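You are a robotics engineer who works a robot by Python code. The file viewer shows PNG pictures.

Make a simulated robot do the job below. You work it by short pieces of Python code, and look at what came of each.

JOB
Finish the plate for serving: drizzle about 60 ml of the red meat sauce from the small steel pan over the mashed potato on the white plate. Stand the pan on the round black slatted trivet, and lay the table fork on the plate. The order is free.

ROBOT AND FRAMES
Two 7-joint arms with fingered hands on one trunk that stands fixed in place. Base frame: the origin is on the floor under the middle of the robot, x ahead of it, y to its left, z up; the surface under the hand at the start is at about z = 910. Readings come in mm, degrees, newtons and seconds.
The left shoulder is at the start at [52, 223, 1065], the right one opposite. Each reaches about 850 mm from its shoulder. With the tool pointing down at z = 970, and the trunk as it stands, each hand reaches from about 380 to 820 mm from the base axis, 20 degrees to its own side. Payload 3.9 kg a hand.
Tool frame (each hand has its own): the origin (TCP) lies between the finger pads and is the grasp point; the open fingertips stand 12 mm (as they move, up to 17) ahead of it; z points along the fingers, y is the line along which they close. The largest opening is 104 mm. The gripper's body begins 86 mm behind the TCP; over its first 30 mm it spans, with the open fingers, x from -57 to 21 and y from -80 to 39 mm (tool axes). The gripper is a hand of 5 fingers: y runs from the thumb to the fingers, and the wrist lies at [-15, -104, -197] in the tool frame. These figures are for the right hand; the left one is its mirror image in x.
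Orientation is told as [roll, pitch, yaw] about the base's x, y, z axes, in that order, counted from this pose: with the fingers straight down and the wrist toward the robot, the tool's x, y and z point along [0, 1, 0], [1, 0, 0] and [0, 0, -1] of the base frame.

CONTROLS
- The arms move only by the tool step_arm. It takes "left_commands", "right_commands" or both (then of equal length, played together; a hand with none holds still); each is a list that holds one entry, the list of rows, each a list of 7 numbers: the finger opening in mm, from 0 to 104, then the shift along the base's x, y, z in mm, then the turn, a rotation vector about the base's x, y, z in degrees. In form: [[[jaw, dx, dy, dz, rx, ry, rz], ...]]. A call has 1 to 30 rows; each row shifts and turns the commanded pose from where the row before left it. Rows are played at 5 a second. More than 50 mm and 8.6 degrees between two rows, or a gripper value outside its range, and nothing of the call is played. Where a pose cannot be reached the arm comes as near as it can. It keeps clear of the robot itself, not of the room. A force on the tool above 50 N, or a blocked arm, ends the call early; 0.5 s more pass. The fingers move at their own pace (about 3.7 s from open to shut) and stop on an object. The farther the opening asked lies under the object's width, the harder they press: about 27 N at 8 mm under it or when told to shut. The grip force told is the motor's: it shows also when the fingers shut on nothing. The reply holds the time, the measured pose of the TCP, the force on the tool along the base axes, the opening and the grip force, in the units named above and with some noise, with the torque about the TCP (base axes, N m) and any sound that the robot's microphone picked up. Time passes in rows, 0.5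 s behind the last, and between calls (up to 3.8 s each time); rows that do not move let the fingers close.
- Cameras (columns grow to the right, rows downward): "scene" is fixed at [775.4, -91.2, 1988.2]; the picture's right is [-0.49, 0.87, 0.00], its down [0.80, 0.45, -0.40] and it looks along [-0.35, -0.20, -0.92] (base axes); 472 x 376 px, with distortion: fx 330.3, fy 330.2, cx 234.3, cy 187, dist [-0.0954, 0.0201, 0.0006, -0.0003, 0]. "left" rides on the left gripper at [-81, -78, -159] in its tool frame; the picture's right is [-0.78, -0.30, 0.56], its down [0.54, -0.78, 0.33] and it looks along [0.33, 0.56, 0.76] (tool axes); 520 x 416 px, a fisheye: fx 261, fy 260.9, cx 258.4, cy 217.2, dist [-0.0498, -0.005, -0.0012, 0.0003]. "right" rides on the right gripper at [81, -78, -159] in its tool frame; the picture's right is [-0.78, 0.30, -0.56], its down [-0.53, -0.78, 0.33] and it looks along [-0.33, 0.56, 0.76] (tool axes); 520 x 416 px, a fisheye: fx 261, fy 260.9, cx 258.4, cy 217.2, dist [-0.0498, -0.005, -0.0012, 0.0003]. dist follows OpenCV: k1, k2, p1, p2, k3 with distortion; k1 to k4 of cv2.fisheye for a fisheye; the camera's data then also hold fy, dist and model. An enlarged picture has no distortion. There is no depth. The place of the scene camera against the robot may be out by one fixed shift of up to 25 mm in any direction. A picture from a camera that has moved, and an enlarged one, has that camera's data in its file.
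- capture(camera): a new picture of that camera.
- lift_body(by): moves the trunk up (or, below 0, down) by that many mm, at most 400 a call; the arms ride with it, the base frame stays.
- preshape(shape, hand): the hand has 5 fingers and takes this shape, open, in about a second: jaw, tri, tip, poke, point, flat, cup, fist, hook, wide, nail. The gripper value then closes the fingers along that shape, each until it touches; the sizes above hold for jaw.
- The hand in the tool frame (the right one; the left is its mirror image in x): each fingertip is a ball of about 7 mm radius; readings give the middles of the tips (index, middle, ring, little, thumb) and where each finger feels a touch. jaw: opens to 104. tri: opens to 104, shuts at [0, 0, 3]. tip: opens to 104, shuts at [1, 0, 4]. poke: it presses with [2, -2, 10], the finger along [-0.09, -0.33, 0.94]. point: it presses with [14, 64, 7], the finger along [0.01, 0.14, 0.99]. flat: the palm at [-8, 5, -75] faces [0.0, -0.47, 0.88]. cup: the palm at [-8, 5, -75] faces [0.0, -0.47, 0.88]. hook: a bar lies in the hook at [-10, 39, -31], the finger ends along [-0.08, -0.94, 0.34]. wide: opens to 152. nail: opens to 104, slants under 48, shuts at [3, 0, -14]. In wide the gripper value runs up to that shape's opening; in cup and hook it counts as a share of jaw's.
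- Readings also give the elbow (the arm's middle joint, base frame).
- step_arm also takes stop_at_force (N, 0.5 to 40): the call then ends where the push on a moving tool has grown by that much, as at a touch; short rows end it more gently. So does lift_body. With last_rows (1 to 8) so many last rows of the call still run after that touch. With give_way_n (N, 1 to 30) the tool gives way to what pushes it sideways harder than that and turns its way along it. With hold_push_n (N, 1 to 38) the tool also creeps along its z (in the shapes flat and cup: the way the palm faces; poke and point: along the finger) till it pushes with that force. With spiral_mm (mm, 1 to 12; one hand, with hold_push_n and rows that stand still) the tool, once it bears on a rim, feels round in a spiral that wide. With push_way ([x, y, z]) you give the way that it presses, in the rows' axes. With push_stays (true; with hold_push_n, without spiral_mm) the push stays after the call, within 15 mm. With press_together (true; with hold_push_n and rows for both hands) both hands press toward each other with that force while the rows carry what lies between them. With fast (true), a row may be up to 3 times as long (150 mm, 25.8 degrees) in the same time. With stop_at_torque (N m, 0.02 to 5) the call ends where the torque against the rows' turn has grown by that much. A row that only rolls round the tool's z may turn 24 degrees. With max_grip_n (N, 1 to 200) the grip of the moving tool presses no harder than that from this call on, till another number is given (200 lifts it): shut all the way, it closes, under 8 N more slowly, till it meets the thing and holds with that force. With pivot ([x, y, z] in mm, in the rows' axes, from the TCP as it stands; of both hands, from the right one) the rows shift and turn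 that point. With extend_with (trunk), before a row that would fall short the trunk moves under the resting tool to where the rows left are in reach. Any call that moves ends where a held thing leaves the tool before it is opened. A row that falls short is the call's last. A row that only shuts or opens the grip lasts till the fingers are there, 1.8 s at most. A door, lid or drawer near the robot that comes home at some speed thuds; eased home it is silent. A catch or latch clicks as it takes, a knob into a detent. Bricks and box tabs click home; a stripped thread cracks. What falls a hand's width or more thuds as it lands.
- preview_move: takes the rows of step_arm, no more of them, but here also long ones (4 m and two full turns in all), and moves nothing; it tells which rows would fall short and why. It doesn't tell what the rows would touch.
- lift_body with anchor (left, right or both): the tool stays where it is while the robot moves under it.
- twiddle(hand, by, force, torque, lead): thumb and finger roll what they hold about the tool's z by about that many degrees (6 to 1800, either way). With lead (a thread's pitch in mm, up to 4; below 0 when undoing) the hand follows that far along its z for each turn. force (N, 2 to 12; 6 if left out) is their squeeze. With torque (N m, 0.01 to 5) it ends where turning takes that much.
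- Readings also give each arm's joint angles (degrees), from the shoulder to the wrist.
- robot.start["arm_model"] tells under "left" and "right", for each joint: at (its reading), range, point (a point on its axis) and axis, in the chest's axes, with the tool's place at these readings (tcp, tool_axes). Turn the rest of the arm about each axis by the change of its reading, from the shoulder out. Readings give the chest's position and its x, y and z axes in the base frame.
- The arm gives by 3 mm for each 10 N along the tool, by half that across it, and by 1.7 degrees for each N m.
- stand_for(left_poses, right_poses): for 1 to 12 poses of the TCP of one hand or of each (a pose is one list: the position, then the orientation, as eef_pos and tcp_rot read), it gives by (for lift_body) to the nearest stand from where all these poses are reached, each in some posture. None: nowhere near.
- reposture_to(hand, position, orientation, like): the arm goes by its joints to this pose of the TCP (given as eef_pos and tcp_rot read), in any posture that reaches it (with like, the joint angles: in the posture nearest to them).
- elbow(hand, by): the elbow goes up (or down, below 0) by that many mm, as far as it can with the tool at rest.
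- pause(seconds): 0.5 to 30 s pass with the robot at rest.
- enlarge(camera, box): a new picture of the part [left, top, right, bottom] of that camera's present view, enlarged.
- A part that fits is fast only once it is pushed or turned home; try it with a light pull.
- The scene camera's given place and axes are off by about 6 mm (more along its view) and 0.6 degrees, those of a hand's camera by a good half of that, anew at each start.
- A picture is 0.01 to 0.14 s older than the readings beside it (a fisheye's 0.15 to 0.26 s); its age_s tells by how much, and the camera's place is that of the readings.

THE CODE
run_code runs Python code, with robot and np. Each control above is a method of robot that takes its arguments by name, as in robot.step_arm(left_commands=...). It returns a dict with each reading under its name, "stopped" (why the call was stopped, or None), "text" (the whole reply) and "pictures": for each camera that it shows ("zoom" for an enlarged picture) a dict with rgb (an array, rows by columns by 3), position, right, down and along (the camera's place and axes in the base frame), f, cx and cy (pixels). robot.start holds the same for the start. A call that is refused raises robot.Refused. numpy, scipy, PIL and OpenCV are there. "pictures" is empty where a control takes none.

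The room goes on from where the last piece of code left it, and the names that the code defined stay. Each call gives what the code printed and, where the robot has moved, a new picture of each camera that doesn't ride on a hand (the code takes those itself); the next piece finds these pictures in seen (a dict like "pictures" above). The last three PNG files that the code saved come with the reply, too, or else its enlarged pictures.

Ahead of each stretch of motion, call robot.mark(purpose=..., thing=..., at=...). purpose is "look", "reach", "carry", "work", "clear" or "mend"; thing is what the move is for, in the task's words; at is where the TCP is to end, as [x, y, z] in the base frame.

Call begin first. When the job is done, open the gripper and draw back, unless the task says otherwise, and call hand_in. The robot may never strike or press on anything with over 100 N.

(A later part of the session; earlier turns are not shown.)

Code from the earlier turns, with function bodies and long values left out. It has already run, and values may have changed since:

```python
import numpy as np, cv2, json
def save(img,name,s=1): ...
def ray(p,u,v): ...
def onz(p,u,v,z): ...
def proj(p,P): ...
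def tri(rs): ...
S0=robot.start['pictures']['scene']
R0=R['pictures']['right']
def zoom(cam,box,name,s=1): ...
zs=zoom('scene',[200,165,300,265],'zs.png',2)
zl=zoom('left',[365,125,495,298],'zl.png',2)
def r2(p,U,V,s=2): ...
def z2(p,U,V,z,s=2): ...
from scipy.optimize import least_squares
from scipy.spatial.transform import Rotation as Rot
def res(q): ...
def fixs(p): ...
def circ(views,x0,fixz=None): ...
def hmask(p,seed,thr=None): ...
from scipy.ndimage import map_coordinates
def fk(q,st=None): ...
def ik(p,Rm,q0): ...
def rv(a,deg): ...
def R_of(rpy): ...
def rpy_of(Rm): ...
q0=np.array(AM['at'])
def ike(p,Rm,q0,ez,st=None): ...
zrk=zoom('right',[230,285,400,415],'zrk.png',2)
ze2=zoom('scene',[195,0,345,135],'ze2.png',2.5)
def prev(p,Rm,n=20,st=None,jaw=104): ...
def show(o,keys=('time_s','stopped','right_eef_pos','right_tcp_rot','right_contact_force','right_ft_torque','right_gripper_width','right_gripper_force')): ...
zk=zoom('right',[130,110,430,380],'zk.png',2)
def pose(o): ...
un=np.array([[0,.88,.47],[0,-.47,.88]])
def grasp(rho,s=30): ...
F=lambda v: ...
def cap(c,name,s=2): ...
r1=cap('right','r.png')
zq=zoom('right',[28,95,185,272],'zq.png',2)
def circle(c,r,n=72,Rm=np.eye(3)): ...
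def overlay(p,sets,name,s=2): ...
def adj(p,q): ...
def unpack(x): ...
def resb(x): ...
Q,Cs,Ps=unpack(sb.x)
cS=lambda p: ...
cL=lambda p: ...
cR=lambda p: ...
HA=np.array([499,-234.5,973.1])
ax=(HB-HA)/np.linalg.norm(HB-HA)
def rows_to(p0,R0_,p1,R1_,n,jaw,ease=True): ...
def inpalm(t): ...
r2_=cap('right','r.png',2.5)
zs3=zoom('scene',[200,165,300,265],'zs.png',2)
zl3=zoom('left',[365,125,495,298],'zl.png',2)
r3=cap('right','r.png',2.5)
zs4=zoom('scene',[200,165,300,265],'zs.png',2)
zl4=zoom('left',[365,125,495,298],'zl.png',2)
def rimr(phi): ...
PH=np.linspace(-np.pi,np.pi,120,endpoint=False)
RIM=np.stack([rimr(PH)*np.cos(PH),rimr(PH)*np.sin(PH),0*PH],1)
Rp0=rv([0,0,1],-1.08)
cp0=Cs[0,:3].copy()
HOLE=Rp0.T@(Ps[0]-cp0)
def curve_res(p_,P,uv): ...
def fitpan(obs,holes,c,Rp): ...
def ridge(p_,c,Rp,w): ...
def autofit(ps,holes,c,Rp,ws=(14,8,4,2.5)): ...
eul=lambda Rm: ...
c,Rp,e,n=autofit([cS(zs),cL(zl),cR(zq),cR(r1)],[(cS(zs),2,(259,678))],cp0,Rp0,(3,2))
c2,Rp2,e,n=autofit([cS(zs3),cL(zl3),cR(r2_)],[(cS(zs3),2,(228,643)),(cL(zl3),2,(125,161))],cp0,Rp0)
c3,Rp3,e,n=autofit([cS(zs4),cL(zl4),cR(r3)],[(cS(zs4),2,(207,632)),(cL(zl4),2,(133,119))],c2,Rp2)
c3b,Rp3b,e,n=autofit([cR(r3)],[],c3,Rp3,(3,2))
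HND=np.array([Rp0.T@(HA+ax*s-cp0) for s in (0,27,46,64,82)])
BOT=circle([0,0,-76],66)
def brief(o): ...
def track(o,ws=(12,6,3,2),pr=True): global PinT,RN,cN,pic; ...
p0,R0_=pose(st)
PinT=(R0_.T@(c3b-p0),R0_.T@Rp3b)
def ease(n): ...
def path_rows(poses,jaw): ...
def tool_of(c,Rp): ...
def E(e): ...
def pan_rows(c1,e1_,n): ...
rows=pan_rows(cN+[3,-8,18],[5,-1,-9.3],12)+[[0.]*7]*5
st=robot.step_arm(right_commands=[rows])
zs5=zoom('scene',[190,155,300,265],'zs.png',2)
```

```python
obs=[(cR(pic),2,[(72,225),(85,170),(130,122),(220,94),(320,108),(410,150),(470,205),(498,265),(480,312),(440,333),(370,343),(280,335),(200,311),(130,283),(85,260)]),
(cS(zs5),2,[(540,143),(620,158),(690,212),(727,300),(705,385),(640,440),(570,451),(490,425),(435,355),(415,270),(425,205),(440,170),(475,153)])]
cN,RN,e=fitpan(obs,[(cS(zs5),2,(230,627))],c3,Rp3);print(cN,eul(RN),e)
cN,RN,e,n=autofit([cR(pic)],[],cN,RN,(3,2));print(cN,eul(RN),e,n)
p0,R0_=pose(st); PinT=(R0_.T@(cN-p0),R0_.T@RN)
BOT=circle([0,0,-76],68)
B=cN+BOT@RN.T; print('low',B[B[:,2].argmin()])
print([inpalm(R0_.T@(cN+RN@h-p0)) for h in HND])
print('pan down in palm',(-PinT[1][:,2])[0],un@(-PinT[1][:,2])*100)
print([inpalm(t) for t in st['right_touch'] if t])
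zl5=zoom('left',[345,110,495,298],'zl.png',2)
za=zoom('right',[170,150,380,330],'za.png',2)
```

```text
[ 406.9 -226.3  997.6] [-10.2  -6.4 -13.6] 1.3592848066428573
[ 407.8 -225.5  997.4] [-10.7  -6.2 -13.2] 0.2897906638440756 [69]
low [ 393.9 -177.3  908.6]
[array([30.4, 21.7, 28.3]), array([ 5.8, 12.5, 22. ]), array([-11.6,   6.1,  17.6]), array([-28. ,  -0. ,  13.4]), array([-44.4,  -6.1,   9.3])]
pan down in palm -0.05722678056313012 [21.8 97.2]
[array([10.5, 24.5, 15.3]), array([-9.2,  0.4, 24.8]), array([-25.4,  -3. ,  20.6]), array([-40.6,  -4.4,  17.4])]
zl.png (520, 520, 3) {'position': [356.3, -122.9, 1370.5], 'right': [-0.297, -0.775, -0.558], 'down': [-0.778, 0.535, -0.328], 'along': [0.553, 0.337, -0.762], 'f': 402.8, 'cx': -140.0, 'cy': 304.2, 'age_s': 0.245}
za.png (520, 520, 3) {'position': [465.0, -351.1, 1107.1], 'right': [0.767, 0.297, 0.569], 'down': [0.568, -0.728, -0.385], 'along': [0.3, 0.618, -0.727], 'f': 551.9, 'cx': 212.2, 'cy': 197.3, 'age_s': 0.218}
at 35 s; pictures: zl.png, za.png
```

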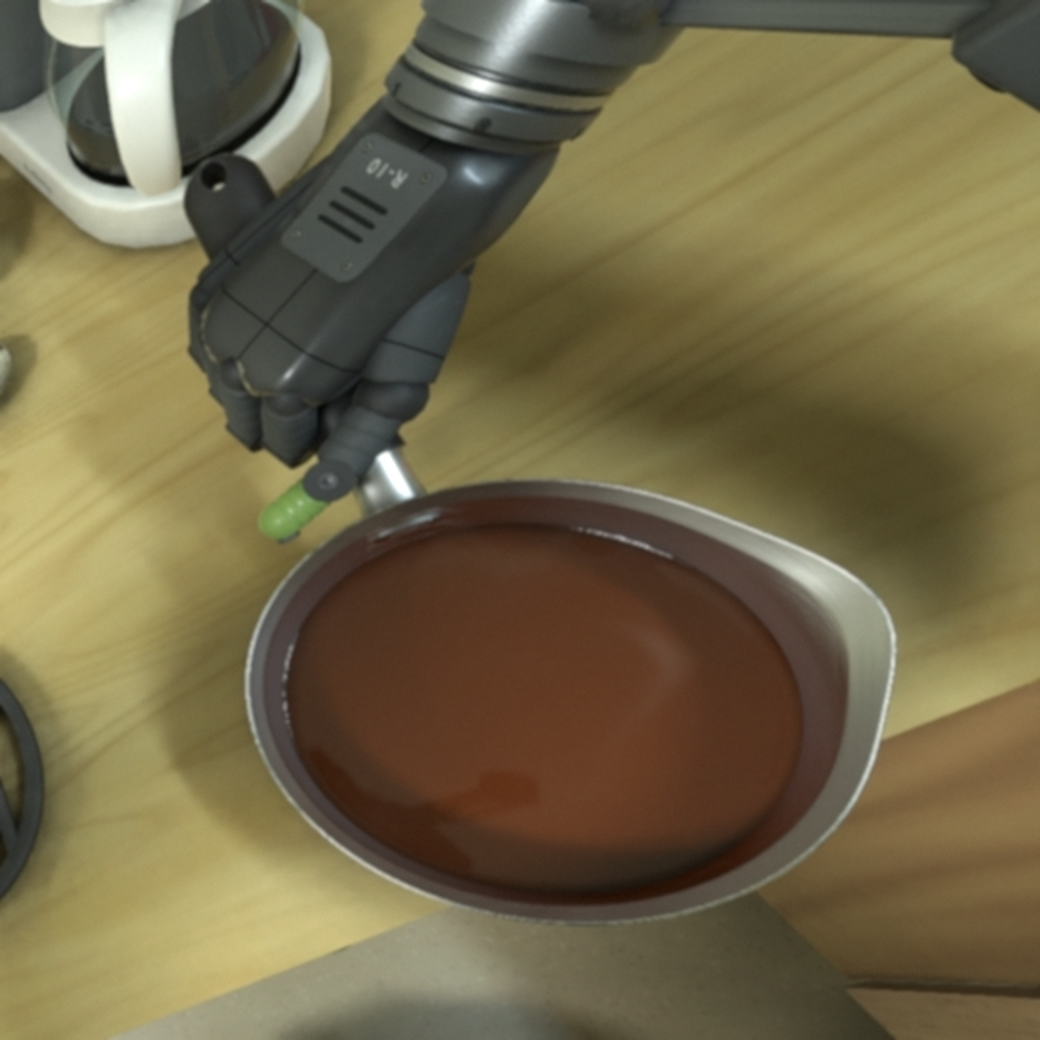

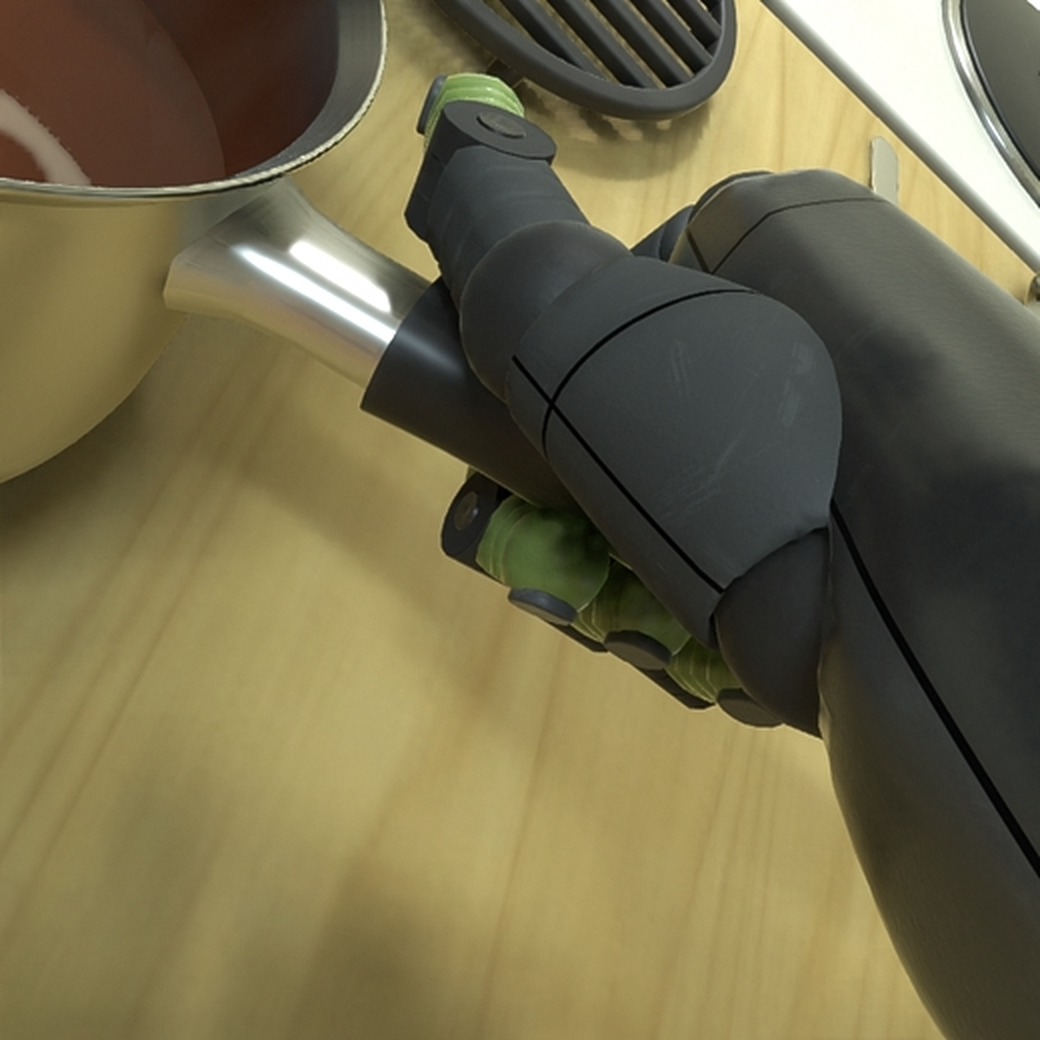

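```python
zrs=zoom('scene',[85,35,195,175],'zrs.png',3)
for z in (1020,1030,1040,1050): print(z,[z2(cR(zrk),*uv,z) for uv in [(430,150),(388,470),(335,900),(463,150),(428,470),(382,900),(345,1000)]])
save(zk['rgb'][230:520,170:370].copy(),'c.png',4)
```

```text
zrs.png (376, 472, 3) {'position': [775.4, -91.2, 1988.2], 'right': [-0.489, 0.872, 0.0], 'down': [0.799, 0.447, -0.402], 'along': [-0.351, -0.196, -0.916], 'f': 849.8, 'cx': 486.4, 'cy': 407.2, 'age_s': 0.056}
1020 [array([ 382.9, -739.2, 1020. ]), array([ 252. , -741.4, 1020. ]), array([ 126.8, -745.1, 1020. ]), array([ 391.8, -761. , 1020. ]), array([ 257.8, -764. , 1020. ]), array([ 129.3, -767.4, 1020. ]), array([ 104.1, -755.9, 1020. ])]
1030 [array([ 378.4, -729. , 1030. ]), array([ 251.1, -731.1, 1030. ]), array([ 129.4, -734.7, 1030. ]), array([ 387. , -750.2, 1030. ]), array([ 256.7, -753.1, 1030. ]), array([ 131.8, -756.4, 1030. ]), array([ 107.4, -745.2, 1030. ])]
1040 [array([ 373.9, -718.8, 1040. ]), array([ 250.2, -720.8, 1040. ]), array([ 132. , -724.3, 1040. ]), array([ 382.2, -739.3, 1040. ]), array([ 255.7, -742.2, 1040. ]), array([ 134.3, -745.4, 1040. ]), array([ 110.6, -734.5, 1040. ])]
1050 [array([ 369.3, -708.5, 1050. ]), array([ 249.4, -710.5, 1050. ]), array([ 134.6, -713.9, 1050. ]), array([ 377.4, -728.5, 1050. ]), array([ 254.7, -731.2, 1050. ]), array([ 136.9, -734.4, 1050. ]), array([ 113.8, -723.8, 1050. ])]
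at 35 s; pictures: zrs.png, c.png
```

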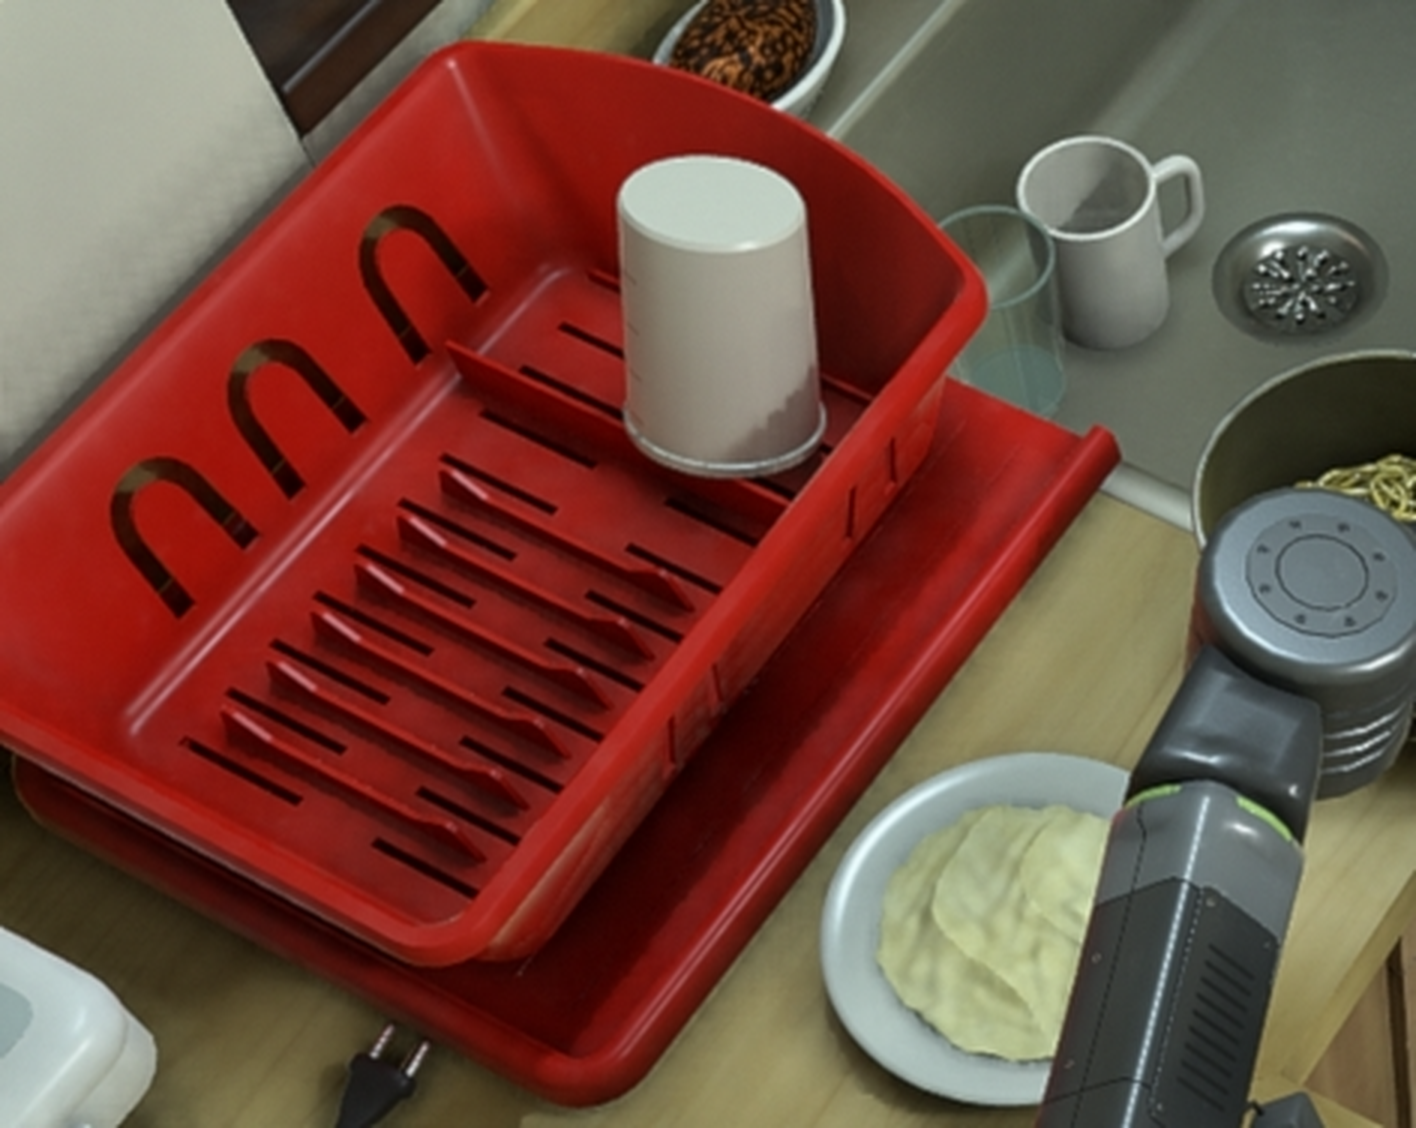

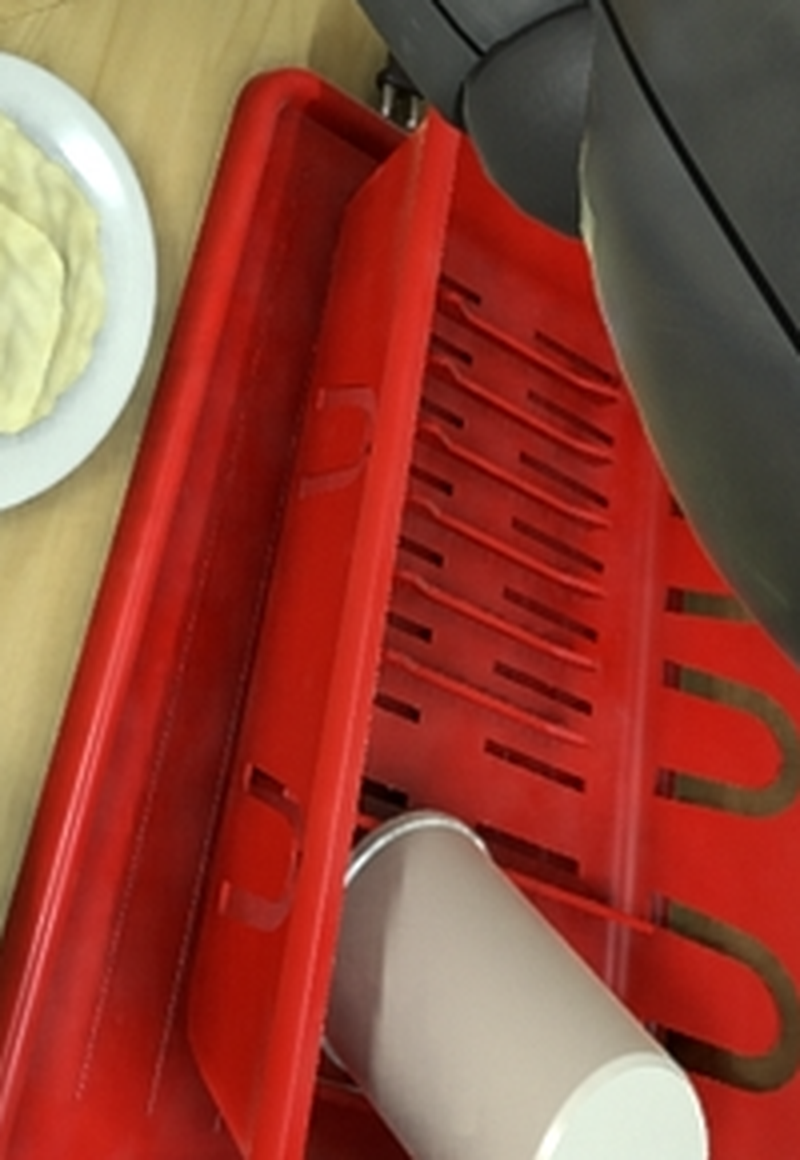

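```python
for z in (1030,1040,1050,1060): print(z,[z2(cS(zrs),*uv,z,3) for uv in [(520,842),(722,590),(825,460),(985,305),(450,966),(0,708)]],z2(cR(zk),(170+430/4)*2,(230+108/4)*2,z))
print('rack corner',tri([r2(cS(zrs),475,958,3),r2(cR(zk),(170+430/4)*2,(230+108/4)*2)]),tri([r2(cS(zrs),986,300,3),r2(cR(zrk),336,975)]))
# wrist drum size from the first scene zoom
W=fk(q0)[2][5]; dist=(W-cS(ze2)['position'])@cS(ze2)['along']; print('mm/px',round(dist/ze2['f']/2.5,3))
LIPp=np.array([0,-83.,-1.5])
def pour_R(psi,tilt,beta):
    # downhill direction in the pan frame: beta degrees from the spout toward the front
    dh=np.array([-np.sin(np.radians(beta)),-np.cos(np.radians(beta)),0]); a=np.cross([0,0,1],dh)
    return rv([0,0,1],psi)@rv(a,tilt)
qc=np.array(st['right_joint angles'])
hax=(HND[-1]-HND[0])/np.linalg.norm(HND[-1]-HND[0])
for extra in (0,12):
    Rx=rv(hax,-extra); PT=(PinT[0]+PinT[1]@(HND[2]-Rx@HND[2]),PinT[1]@Rx)
    for beta in (10,20):
        for psi in (-70,-80,-90,-100):
            Rp=pour_R(psi,33,beta); lip=np.array([362,-580,1045.]); c=lip-Rp@LIPp
            Rt=Rp@PT[1].T; pt=c-Rt@PT[0]
            q,e=ike(pt,Rt,qc,1130,st);P=fk(q,st)[2]
            print(extra,beta,psi,'e',round(e,1),q,'el',P[3],'wr',P[5],'cam',pt+Rt@[81,-78,-159],'fing',pt+Rt@[0,5,-28],'low',round((c+BOT@Rp.T)[:,2].min()))
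```

```text
1030 [array([ 465.2, -749.9, 1030. ]), array([ 314.2, -752.5, 1030. ]), array([ 230.8, -754.4, 1030. ]), array([ 116.9, -741.3, 1030. ]), array([ 528.4, -737.8, 1030. ]), array([ 522.2, -994.6, 1030. ])] [ 485.1 -728.  1030. ]
1040 [array([ 468.5, -742.9, 1040. ]), array([ 319.2, -745.5, 1040. ]), array([ 236.6, -747.5, 1040. ]), array([ 124. , -734.5, 1040. ]), array([ 531.1, -731. , 1040. ]), array([ 524.9, -985. , 1040. ])] [ 478.5 -719.1 1040. ]
1050 [array([ 471.9, -736. , 1050. ]), array([ 324.1, -738.6, 1050. ]), array([ 242.5, -740.5, 1050. ]), array([ 131.1, -727.7, 1050. ]), array([ 533.8, -724.2, 1050. ]), array([ 527.7, -975.5, 1050. ])] [ 471.8 -710.1 1050. ]
1060 [array([ 475.2, -729.1, 1060. ]), array([ 329.1, -731.6, 1060. ]), array([ 248.3, -733.5, 1060. ]), array([ 138.1, -720.8, 1060. ]), array([ 536.4, -717.4, 1060. ]), array([ 530.4, -966. , 1060. ])] [ 465.2 -701.2 1060. ]
rack corner (array([ 509.2, -758.3,  993.1]), [2.0786617148921938, 2.078661714891944]) (array([ 110.5, -746.1, 1024.4]), [0.3679953426325441, 0.36799534263253636])
mm/px 0.358
0 10 -70 e 3.6 [104.6  64.3 -10.3   5.8  88.3 -97.6 -94. ] el [ 196.4 -516.7 1100.9] wr [ 327.6 -788.8 1125.5] cam [ 314.9 -690.5 1098.9] fing [ 488.3 -675.3 1082.2] low 990
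0 10 -80 e 0.1 [ 124.9   82.9 -107.1   35.2  164.   -73.1  -90.9] el [ 109.8 -545.7 1087.1] wr [ 293.3 -783.8 1125.9] cam [ 296.4 -680.7 1098.9] fing [ 469.9 -695.8 1082.2] low 990
0 10 -90 e 0.1 [ 58.1  94.9 -42.5  50.9 164.  -57.7 -87.5] el [  52.3 -550.5 1086.9] wr [ 259.  -768.8 1125.9] cam [ 279.9 -667.7 1098.9] fing [ 448.1 -712.8 1082.2] low 990
0 10 -100 e 0.1 [ 78.6 103.  -65.9  63.8 164.  -43.4 -84.1] el [   4.  -546.2 1092.9] wr [ 227.7 -748.  1125.9] cam [ 265.9 -652.1 1098.9] fing [ 423.7 -725.7 1082.2] low 990
0 20 -70 e 0.1 [ 120.1   73.5 -102.9   21.5  164.   -85.5  -97. ] el [ 159.3 -531.7 1102.8] wr [ 323.2 -783.1 1145.2] cam [ 311.4 -683.6 1108.7] fing [ 485.3 -674.8 1092.2] low 988
0 20 -80 e 0.1 [ 159.2   83.6 -143.7   41.5  164.   -68.1  -92.7] el [  91.6 -547.3 1100.1] wr [ 288.5 -773.2 1145.2] cam [ 294.1 -673.2 1108.7] fing [ 467.  -694.8 1092.2] low 988
0 20 -90 e 0.1 [ 51.2  98.7 -38.1  55.2 164.  -53.7 -89. ] el [  40.3 -548.7 1104.2] wr [ 256.  -757.5 1145.2] cam [ 279.  -660.  1108.7] fing [ 445.5 -711.3 1092.2] low 988
0 20 -100 e 0.0 [ 67.1 106.1 -57.1  67.  164.  -40.  -85.2] el [  -4.  -542.4 1114.3] wr [ 226.8 -736.4 1145.2] cam [ 266.4 -644.4 1108.7] fing [ 421.4 -723.8 1092.2] low 988
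12 10 -70 e 10.2 [  97.3   64.7   -7.5    6.4  102.5  -98.7 -100. ] el [ 196.9 -518.  1082.6] wr [ 328.4 -790.9 1093.6] cam [ 318.6 -699.8 1067.8] fing [ 490.7 -673.7 1085.9] low 990
12 10 -80 e 0.2 [ 88.9  79.6 -61.7  28.  164.  -79.3 -99.4] el [ 131.1 -542.  1062.5] wr [ 296.6 -793.9 1094.2] cam [ 298.5 -690.4 1067.8] fing [ 472.4 -694.7 1085.9] low 990
12 10 -90 e 0.4 [ 170.    94.  -144.8   47.1  164.   -62.2  -97.1] el [  65.8 -550.6 1049.9] wr [ 260.2 -778.8 1094.3] cam [ 280.3 -677.7 1067.8] fing [ 450.8 -712.1 1085.9] low 990
12 10 -100 e 0.2 [121.6 101.2 -98.8  60.9 164.  -47.5 -95.3] el [  14.5 -548.2 1046. ] wr [ 227.4 -758.5 1094.3] cam [ 264.5 -662.  1067.8] fing [ 426.6 -725.5 1085.9] low 990
12 20 -70 e 4.2 [ 102.3   64.6   -7.1    5.8   94.9  -98.7 -103.5] el [ 195.2 -517.8 1095.1] wr [ 325.5 -790.8 1114.2] cam [ 315.1 -695.8 1078.6] fing [ 487.7 -673.  1095.8] low 988
12 20 -80 e 0.2 [  97.9   83.2  -73.1   34.8  164.   -74.7 -101.4] el [ 111.5 -546.1 1071.2] wr [ 291.2 -786.3 1114.6] cam [ 295.7 -685.9 1078.6] fing [ 469.6 -693.4 1095.8] low 988
12 20 -90 e 0.2 [116.4  93.6 -93.7  50.9 164.  -59.  -99. ] el [  53.6 -551.2 1064.6] wr [ 256.4 -770.8 1114.6] cam [ 278.3 -672.8 1078.6] fing [ 448.3 -710.3 1095.8] low 988
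12 20 -100 e 0.2 [102.8 102.1 -82.7  64.  164.  -44.6 -96.8] el [   4.6 -547.4 1065. ] wr [ 224.9 -749.5 1114.7] cam [ 263.4 -656.8 1078.6] fing [ 424.3 -723.3 1095.8] low 988
at 35 s; pictures: none, as the robot has not moved
```

```python
rows=pan_rows([412,-243,1012],[4,1,-20],14)
pt,Rt=tool_of([412,-243,1012],E([4,1,-20])); q,e=ike(pt,Rt,qc,1110,st); print(q,e,fk(q,st)[2][[3,5]])
print(robot.preview_move(right_commands=[rows])['text'])
if e<1:
    st=robot.step_arm(right_commands=[rows+[[0.]*7]*5]); brief(st)
    print([inpalm(t) for t in st['right_fingertips']],st['right_touch'])
    old=PinT
    pic=cap('right','r.png',2)
    zs5=zoom('scene',[180,150,300,270],'zs.png',2)
```

```text
[ 112.8   55.2 -107.2   67.7  155.9  -78.7  -81.2] 3.26652611367225e-05 [[ 252.  -481.  1110. ]
 [ 552.4 -441.8 1102.7]]
every row is in reach
right fingertips at the last pose, as now bent (base frame): [[532.0, -303.0, 999.0], [549.0, -301.0, 999.0], [566.0, -306.0, 1002.0], [583.0, -305.0, 1004.0], [504.0, -241.0, 1018.0]]
t 40.2 pos [539.1, -277.5, 956.9] [4.5, -19.7, 85.8] F [-1.2, -0.1, -8.4] mean [0.0, -0.07, -8.4] T [-0.26, -0.95, -0.02] w 1.4 26.7 elbow [256.0, -479.9, 1076.1] stop None
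[array([ 7.1, -2.8, 30.1]), array([-10.3,  -1.2,  29.6]), array([-25.9,  -4.9,  24.9]), array([-43.2,  -3.7,  21.4]), array([39.3, 56.4,  4.5])] [[7.4, -7.4, -49.1], [-9.6, -8.2, -53.4], [-24.7, -9.2, -58.8], [-42.1, -7.5, -61.7], None]
zs.png (376, 472, 3) {'position': [775.4, -91.2, 1988.2], 'right': [-0.489, 0.872, 0.0], 'down': [0.799, 0.447, -0.402], 'along': [-0.351, -0.196, -0.916], 'f': 1026.9, 'cx': 217.9, 'cy': 115.6, 'age_s': 0.073}
at 40 s; pictures: scene, r.png, zs.png
```

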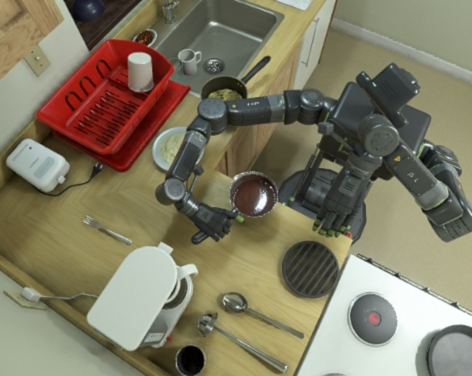

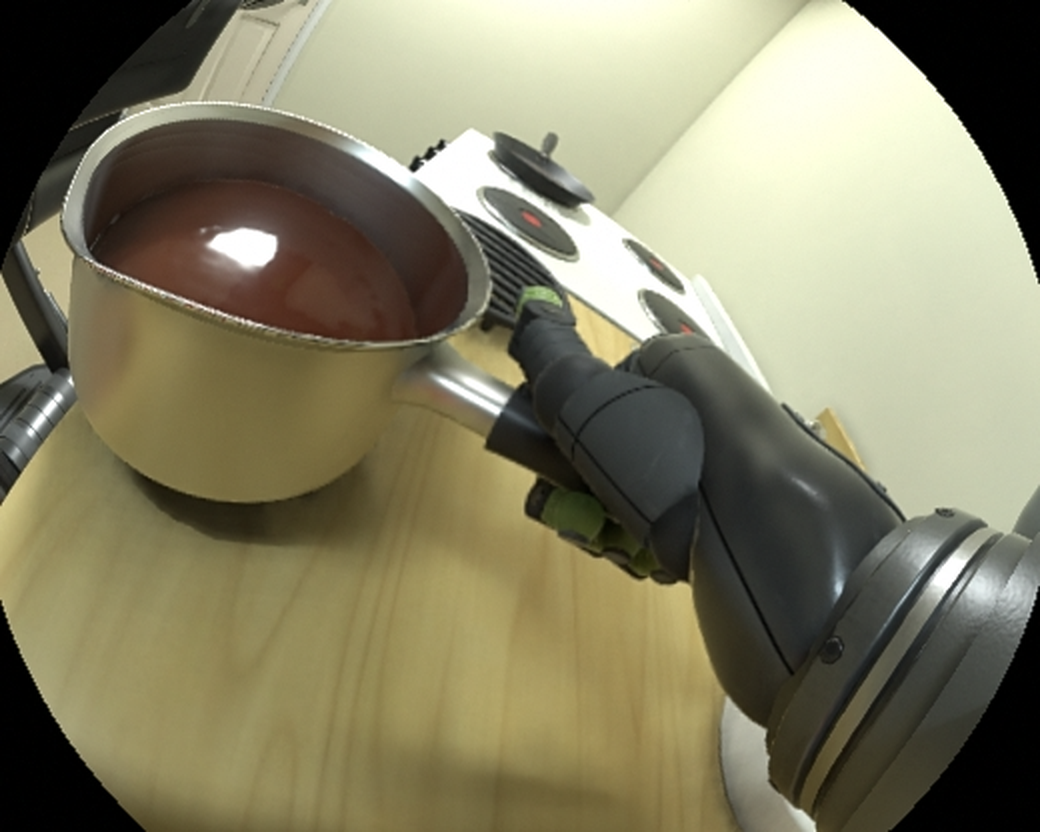

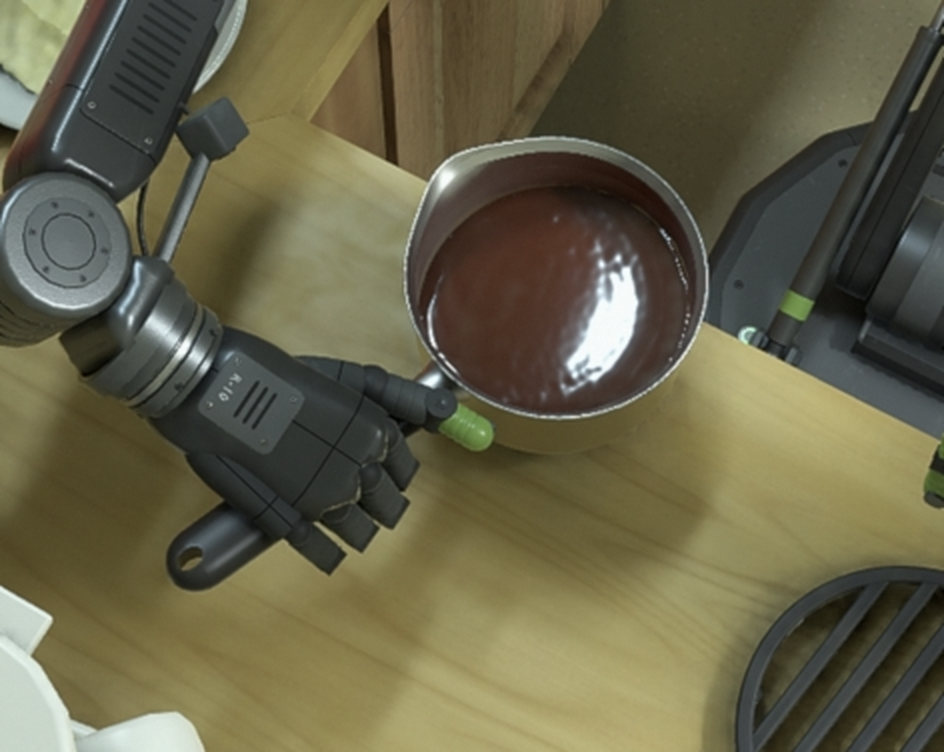

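```python
track(st,(8,5,3,2))
log=[]
for i in range(4):
    st=robot.pause(seconds=2); brief(st); track(st,(4,3,2)); log.append(st)
print(np.mean([o['right_mean force'] for o in log],0).round(3).tolist())
print([inpalm(t) for t in st['right_fingertips']],st['right_touch'])
overlay(cR(pic),[cN+RIM@RN.T],'o1.png',2)
```

```text
pan [ 411.4 -247.3 1016.1] [  0.1   1.3 -19.8] fit 0.23 [90] in-hand [133.   39.6 -38.4] turn [-3.7 -0.8 -0.1] low 938.6
t 42.2 pos [538.9, -277.4, 956.8] [4.5, -19.7, 85.8] F [0.1, 0.7, -8.8] mean [0.09, 0.17, -8.44] T [-0.25, -0.97, 0.0] w 1.4 27.2 elbow [253.2, -481.8, 1078.6] stop None
pan [ 411.2 -247.1 1015.9] [  0.1   1.3 -20. ] fit 0.22 [87] in-hand [133.   39.6 -38.3] turn [ 0.  -0.  -0.2] low 938.3
t 44.2 pos [538.9, -277.4, 956.8] [4.5, -19.7, 85.8] F [-0.9, 0.0, -9.1] mean [-0.02, -0.17, -8.29] T [-0.25, -0.94, 0.01] w 1.4 27.2 elbow [253.2, -481.8, 1078.6] stop None
pan [ 411.3 -247.1 1015.9] [  0.1   1.3 -20. ] fit 0.22 [87] in-hand [132.9  39.5 -38.3] turn [-0. -0. -0.] low 938.3
t 46.2 pos [538.9, -277.4, 956.8] [4.5, -19.7, 85.8] F [0.3, 0.5, -9.2] mean [-0.09, -0.06, -8.48] T [-0.23, -0.98, 0.0] w 1.4 27.0 elbow [253.2, -481.8, 1078.6] stop None
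pan [ 411.2 -247.1 1015.9] [  0.1   1.3 -20. ] fit 0.25 [88] in-hand [132.9  39.6 -38.3] turn [-0. -0.  0.] low 938.4
t 48.2 pos [538.9, -277.4, 956.9] [4.5, -19.7, 85.8] F [-0.4, 0.5, -7.9] mean [-0.31, 0.12, -8.42] T [-0.26, -0.95, 0.01] w 1.4 26.9 elbow [253.2, -481.8, 1078.6] stop None
pan [ 411.2 -247.1 1015.9] [  0.1   1.3 -20. ] fit 0.24 [86] in-hand [132.9  39.5 -38.2] turn [0.  0.  0.1] low 938.3
[-0.082, 0.015, -8.407]
[array([ 7.1, -2.8, 30.1]), array([-10.3,  -1.2,  29.6]), array([-25.9,  -4.9,  24.9]), array([-43.2,  -3.7,  21.4]), array([39.3, 56.4,  4.5])] [[7.2, -7.1, -48.7], [-8.9, -8.6, -52.9], [-24.7, -8.7, -59.0], [-42.1, -7.2, -61.7], None]
at 48 s; pictures: scene, o1.png
```

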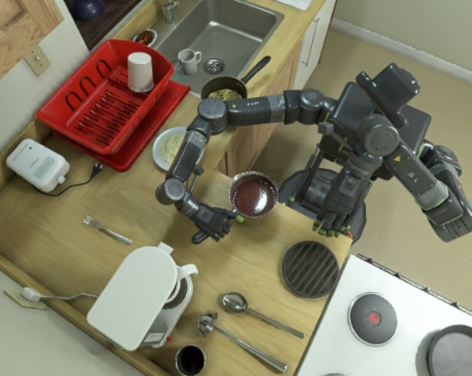

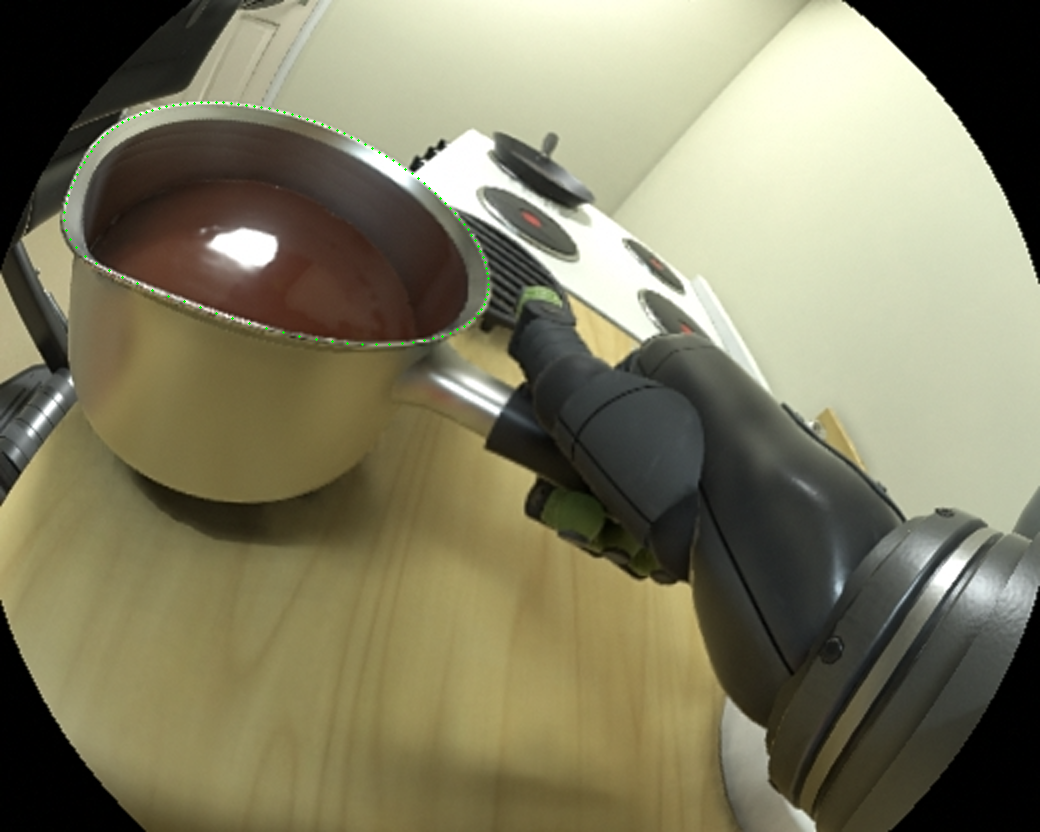

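```python
ref=dict(st=st,c=cN.copy(),R=RN.copy(),pic=pic,log=list(log))
ref['z']=zoom('right',[75,60,240,175],'zref.png',2)
ref['zl']=zoom('left',[365,125,500,290],'zl.png',2)
print('pot',*circ([(cS(S0),3,[(680,228),(743,275),(730,320),(680,342),(630,330),(715,238)]),(cR(R0),2,[(243,810),(280,755),(350,735),(420,760),(457,815)]),(cR(zk),2,[(0,880),(70,822),(160,800),(245,840),(285,940)])],[150,-560,1000,80]))
# liquid model in the pan frame
gx,gy,gz=np.meshgrid(np.arange(-74,75,2.),np.arange(-84,75,2.),np.arange(-74.5,0,1.),indexing='ij')
def rin(phi,z):
    base=70.3+(z+46.5)*(73.2-70.3)/46.5
    base=base-np.where(z<-63,12-np.sqrt(np.clip(144-(z+63)**2,0,None)),0)
    return base+(rimr(phi)-74.9)*np.clip((z+35)/35,0,1)**2
m=np.hypot(gx,gy)<rin(np.arctan2(gy,gx),gz); VOX=np.stack([gx[m],gy[m],gz[m]],1); VOX+=np.random.default_rng(0).uniform(-.5,.5,VOX.shape)*[2,2,1]
def capacity(Rp,head=0): return ((VOX@Rp[2])<((RIM*0.98)@Rp[2]).min()+head).sum()*0.004
V0=(VOX[:,2]<-46.5).sum()*0.004; print('V0',V0)
for t in range(26,38): print(t,round(capacity(pour_R(0,t,12)),0),end='; ')
st2=dict(st); st2['chest position']=[-9,-2,1142]; a=0.062; st2['chest axes']=[[np.cos(a),0,-np.sin(a)],[0,1,0],[np.sin(a),0,np.cos(a)]]
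qc=np.array(st['right_joint angles']);print()
for psi in (-74,-78,-82):
  for tilt,lz in ((0,1080),(15,1056),(26,1040),(35,1033)):
    Rp=pour_R(psi,tilt,12); c=np.array([362,-581,lz])-Rp@LIPp; pt,Rt=tool_of(c,Rp)
    q,e=ike(pt,Rt,qc,1150,st2);P=fk(q,st2)[2]
    print(psi,tilt,'e',round(e,1),q,'el',P[3],'wr',P[5],'cam',pt+Rt@[81,-78,-159],'fing',pt+Rt@[-30,5,-35],'low',round((c+BOT@Rp.T)[:,2].min()))
```

```text
zref.png (520, 520, 3) {'position': [460.2, -400.8, 1084.5], 'right': [0.823, 0.051, 0.566], 'down': [0.462, -0.64, -0.614], 'along': [0.331, 0.767, -0.55], 'f': 493.3, 'cx': 554.9, 'cy': 538.2, 'age_s': 0.196}
zl.png (520, 520, 3) {'position': [356.3, -123.0, 1370.4], 'right': [-0.297, -0.775, -0.558], 'down': [-0.778, 0.535, -0.328], 'along': [0.553, 0.337, -0.762], 'f': 425.9, 'cx': -186.5, 'cy': 292.7, 'age_s': 0.257}
pot [ 104.7 -528.7 1001.7   87.8] [ 1.4 -3.  -0.4  0.6 -0.1 -0.2  0.1 -1.  -0.4 -1.7 -0.5  2.2  3.  -0.3
 -2.3  2.5]
V0 418.44800000000004
26 546.0; 27 521.0; 28 495.0; 29 470.0; 30 445.0; 31 422.0; 32 399.0; 33 378.0; 34 357.0; 35 338.0; 36 320.0; 37 302.0; 
-74 0 e 23.6 [ 98.4  62.6 -80.4   7.3 132.8 -90.3 -83.9] el [ 197.7 -504.6 1158.8] wr [ 352.2 -764.9 1175.5] cam [ 346.2 -687.5 1153.9] fing [ 504.2 -710.8 1058.6] low 1006
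-74 15 e 14.2 [ 92.5  64.5 -73.9   7.2 144.3 -88.  -93.1] el [ 188.7 -510.3 1143.8] wr [ 334.7 -775.9 1146.7] cam [ 328.  -688.8 1121.3] fing [ 505.3 -710.8 1069.7] low 987
-74 26 e 8.8 [  86.7   65.6  -64.7    7.1  150.1  -88.1 -100.2] el [ 182.2 -513.7 1131.6] wr [ 321.7 -782.7 1123.1] cam [ 316.3 -689.6 1096.2] fing [ 500.2 -711.1 1079. ] low 979
-74 35 e 5.5 [  79.7   64.    -9.6    6.5  109.4  -91.3 -103.8] el [ 177.3 -515.9 1125.2] wr [ 311.5 -787.1 1107.3] cam [ 308.2 -690.2 1080.2] fing [ 492.5 -711.7 1091.6] low 980
-78 0 e 17.6 [ 98.4  63.6 -79.5   7.3 131.7 -88.6 -82.1] el [ 192.5 -507.7 1158.7] wr [ 342.2 -770.7 1175.5] cam [ 338.9 -686.1 1153.9] fing [ 494.8 -720.4 1058.6] low 1006
-78 15 e 7.3 [ 92.8  65.6 -76.9   7.2 147.  -85.9 -92.1] el [ 183.5 -513.1 1143.8] wr [ 324.7 -781.4 1146.6] cam [ 320.5 -686.1 1121.3] fing [ 495.9 -720.4 1069.7] low 987
-78 26 e 1.4 [ 83.7  63.7  -1.2   5.5  89.3 -89.2 -98.5] el [ 177.4 -516.3 1136. ] wr [ 311.5 -787.8 1122.7] cam [ 308.8 -686.1 1096.2] fing [ 490.8 -720.4 1079. ] low 979
-78 35 e 0.1 [  76.4   72.3  -61.    18.2  164.   -81.  -104.2] el [ 144.2 -529.7 1116.3] wr [ 300.1 -789.5 1106.9] cam [ 300.7 -686.1 1080.2] fing [ 483.1 -720.4 1091.6] low 980
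-82 0 e 11.1 [ 99.3  64.7 -84.7   7.3 136.  -86.7 -80.6] el [ 187.3 -510.6 1158.8] wr [ 332.2 -776.3 1175.6] cam [ 331.6 -684.3 1153.9] fing [ 484.8 -729.4 1058.6] low 1006
-82 15 e 0.1 [ 90.5  64.9 -40.7   5.  112.7 -86.1 -90.6] el [ 182.  -513.9 1148.3] wr [ 314.5 -786.5 1146.6] cam [ 313.3 -683.  1121.3] fing [ 485.8 -729.4 1069.7] low 987
-82 26 e 0.0 [ 81.7  76.6 -74.2  25.7 164.  -73.6 -97.1] el [ 124.2 -537.1 1127.2] wr [ 297.9 -785.4 1122.7] cam [ 301.6 -682.2 1096.2] fing [ 480.7 -729.1 1079. ] low 979
-82 35 e 0.1 [  60.6   78.2  -46.1   30.9  164.   -71.6 -102.3] el [ 105.7 -540.7 1108.9] wr [ 285.7 -784.6 1107. ] cam [ 293.5 -681.6 1080.2] fing [ 473.1 -728.6 1091.6] low 980
at 48 s; pictures: zref.png, zl.png
```

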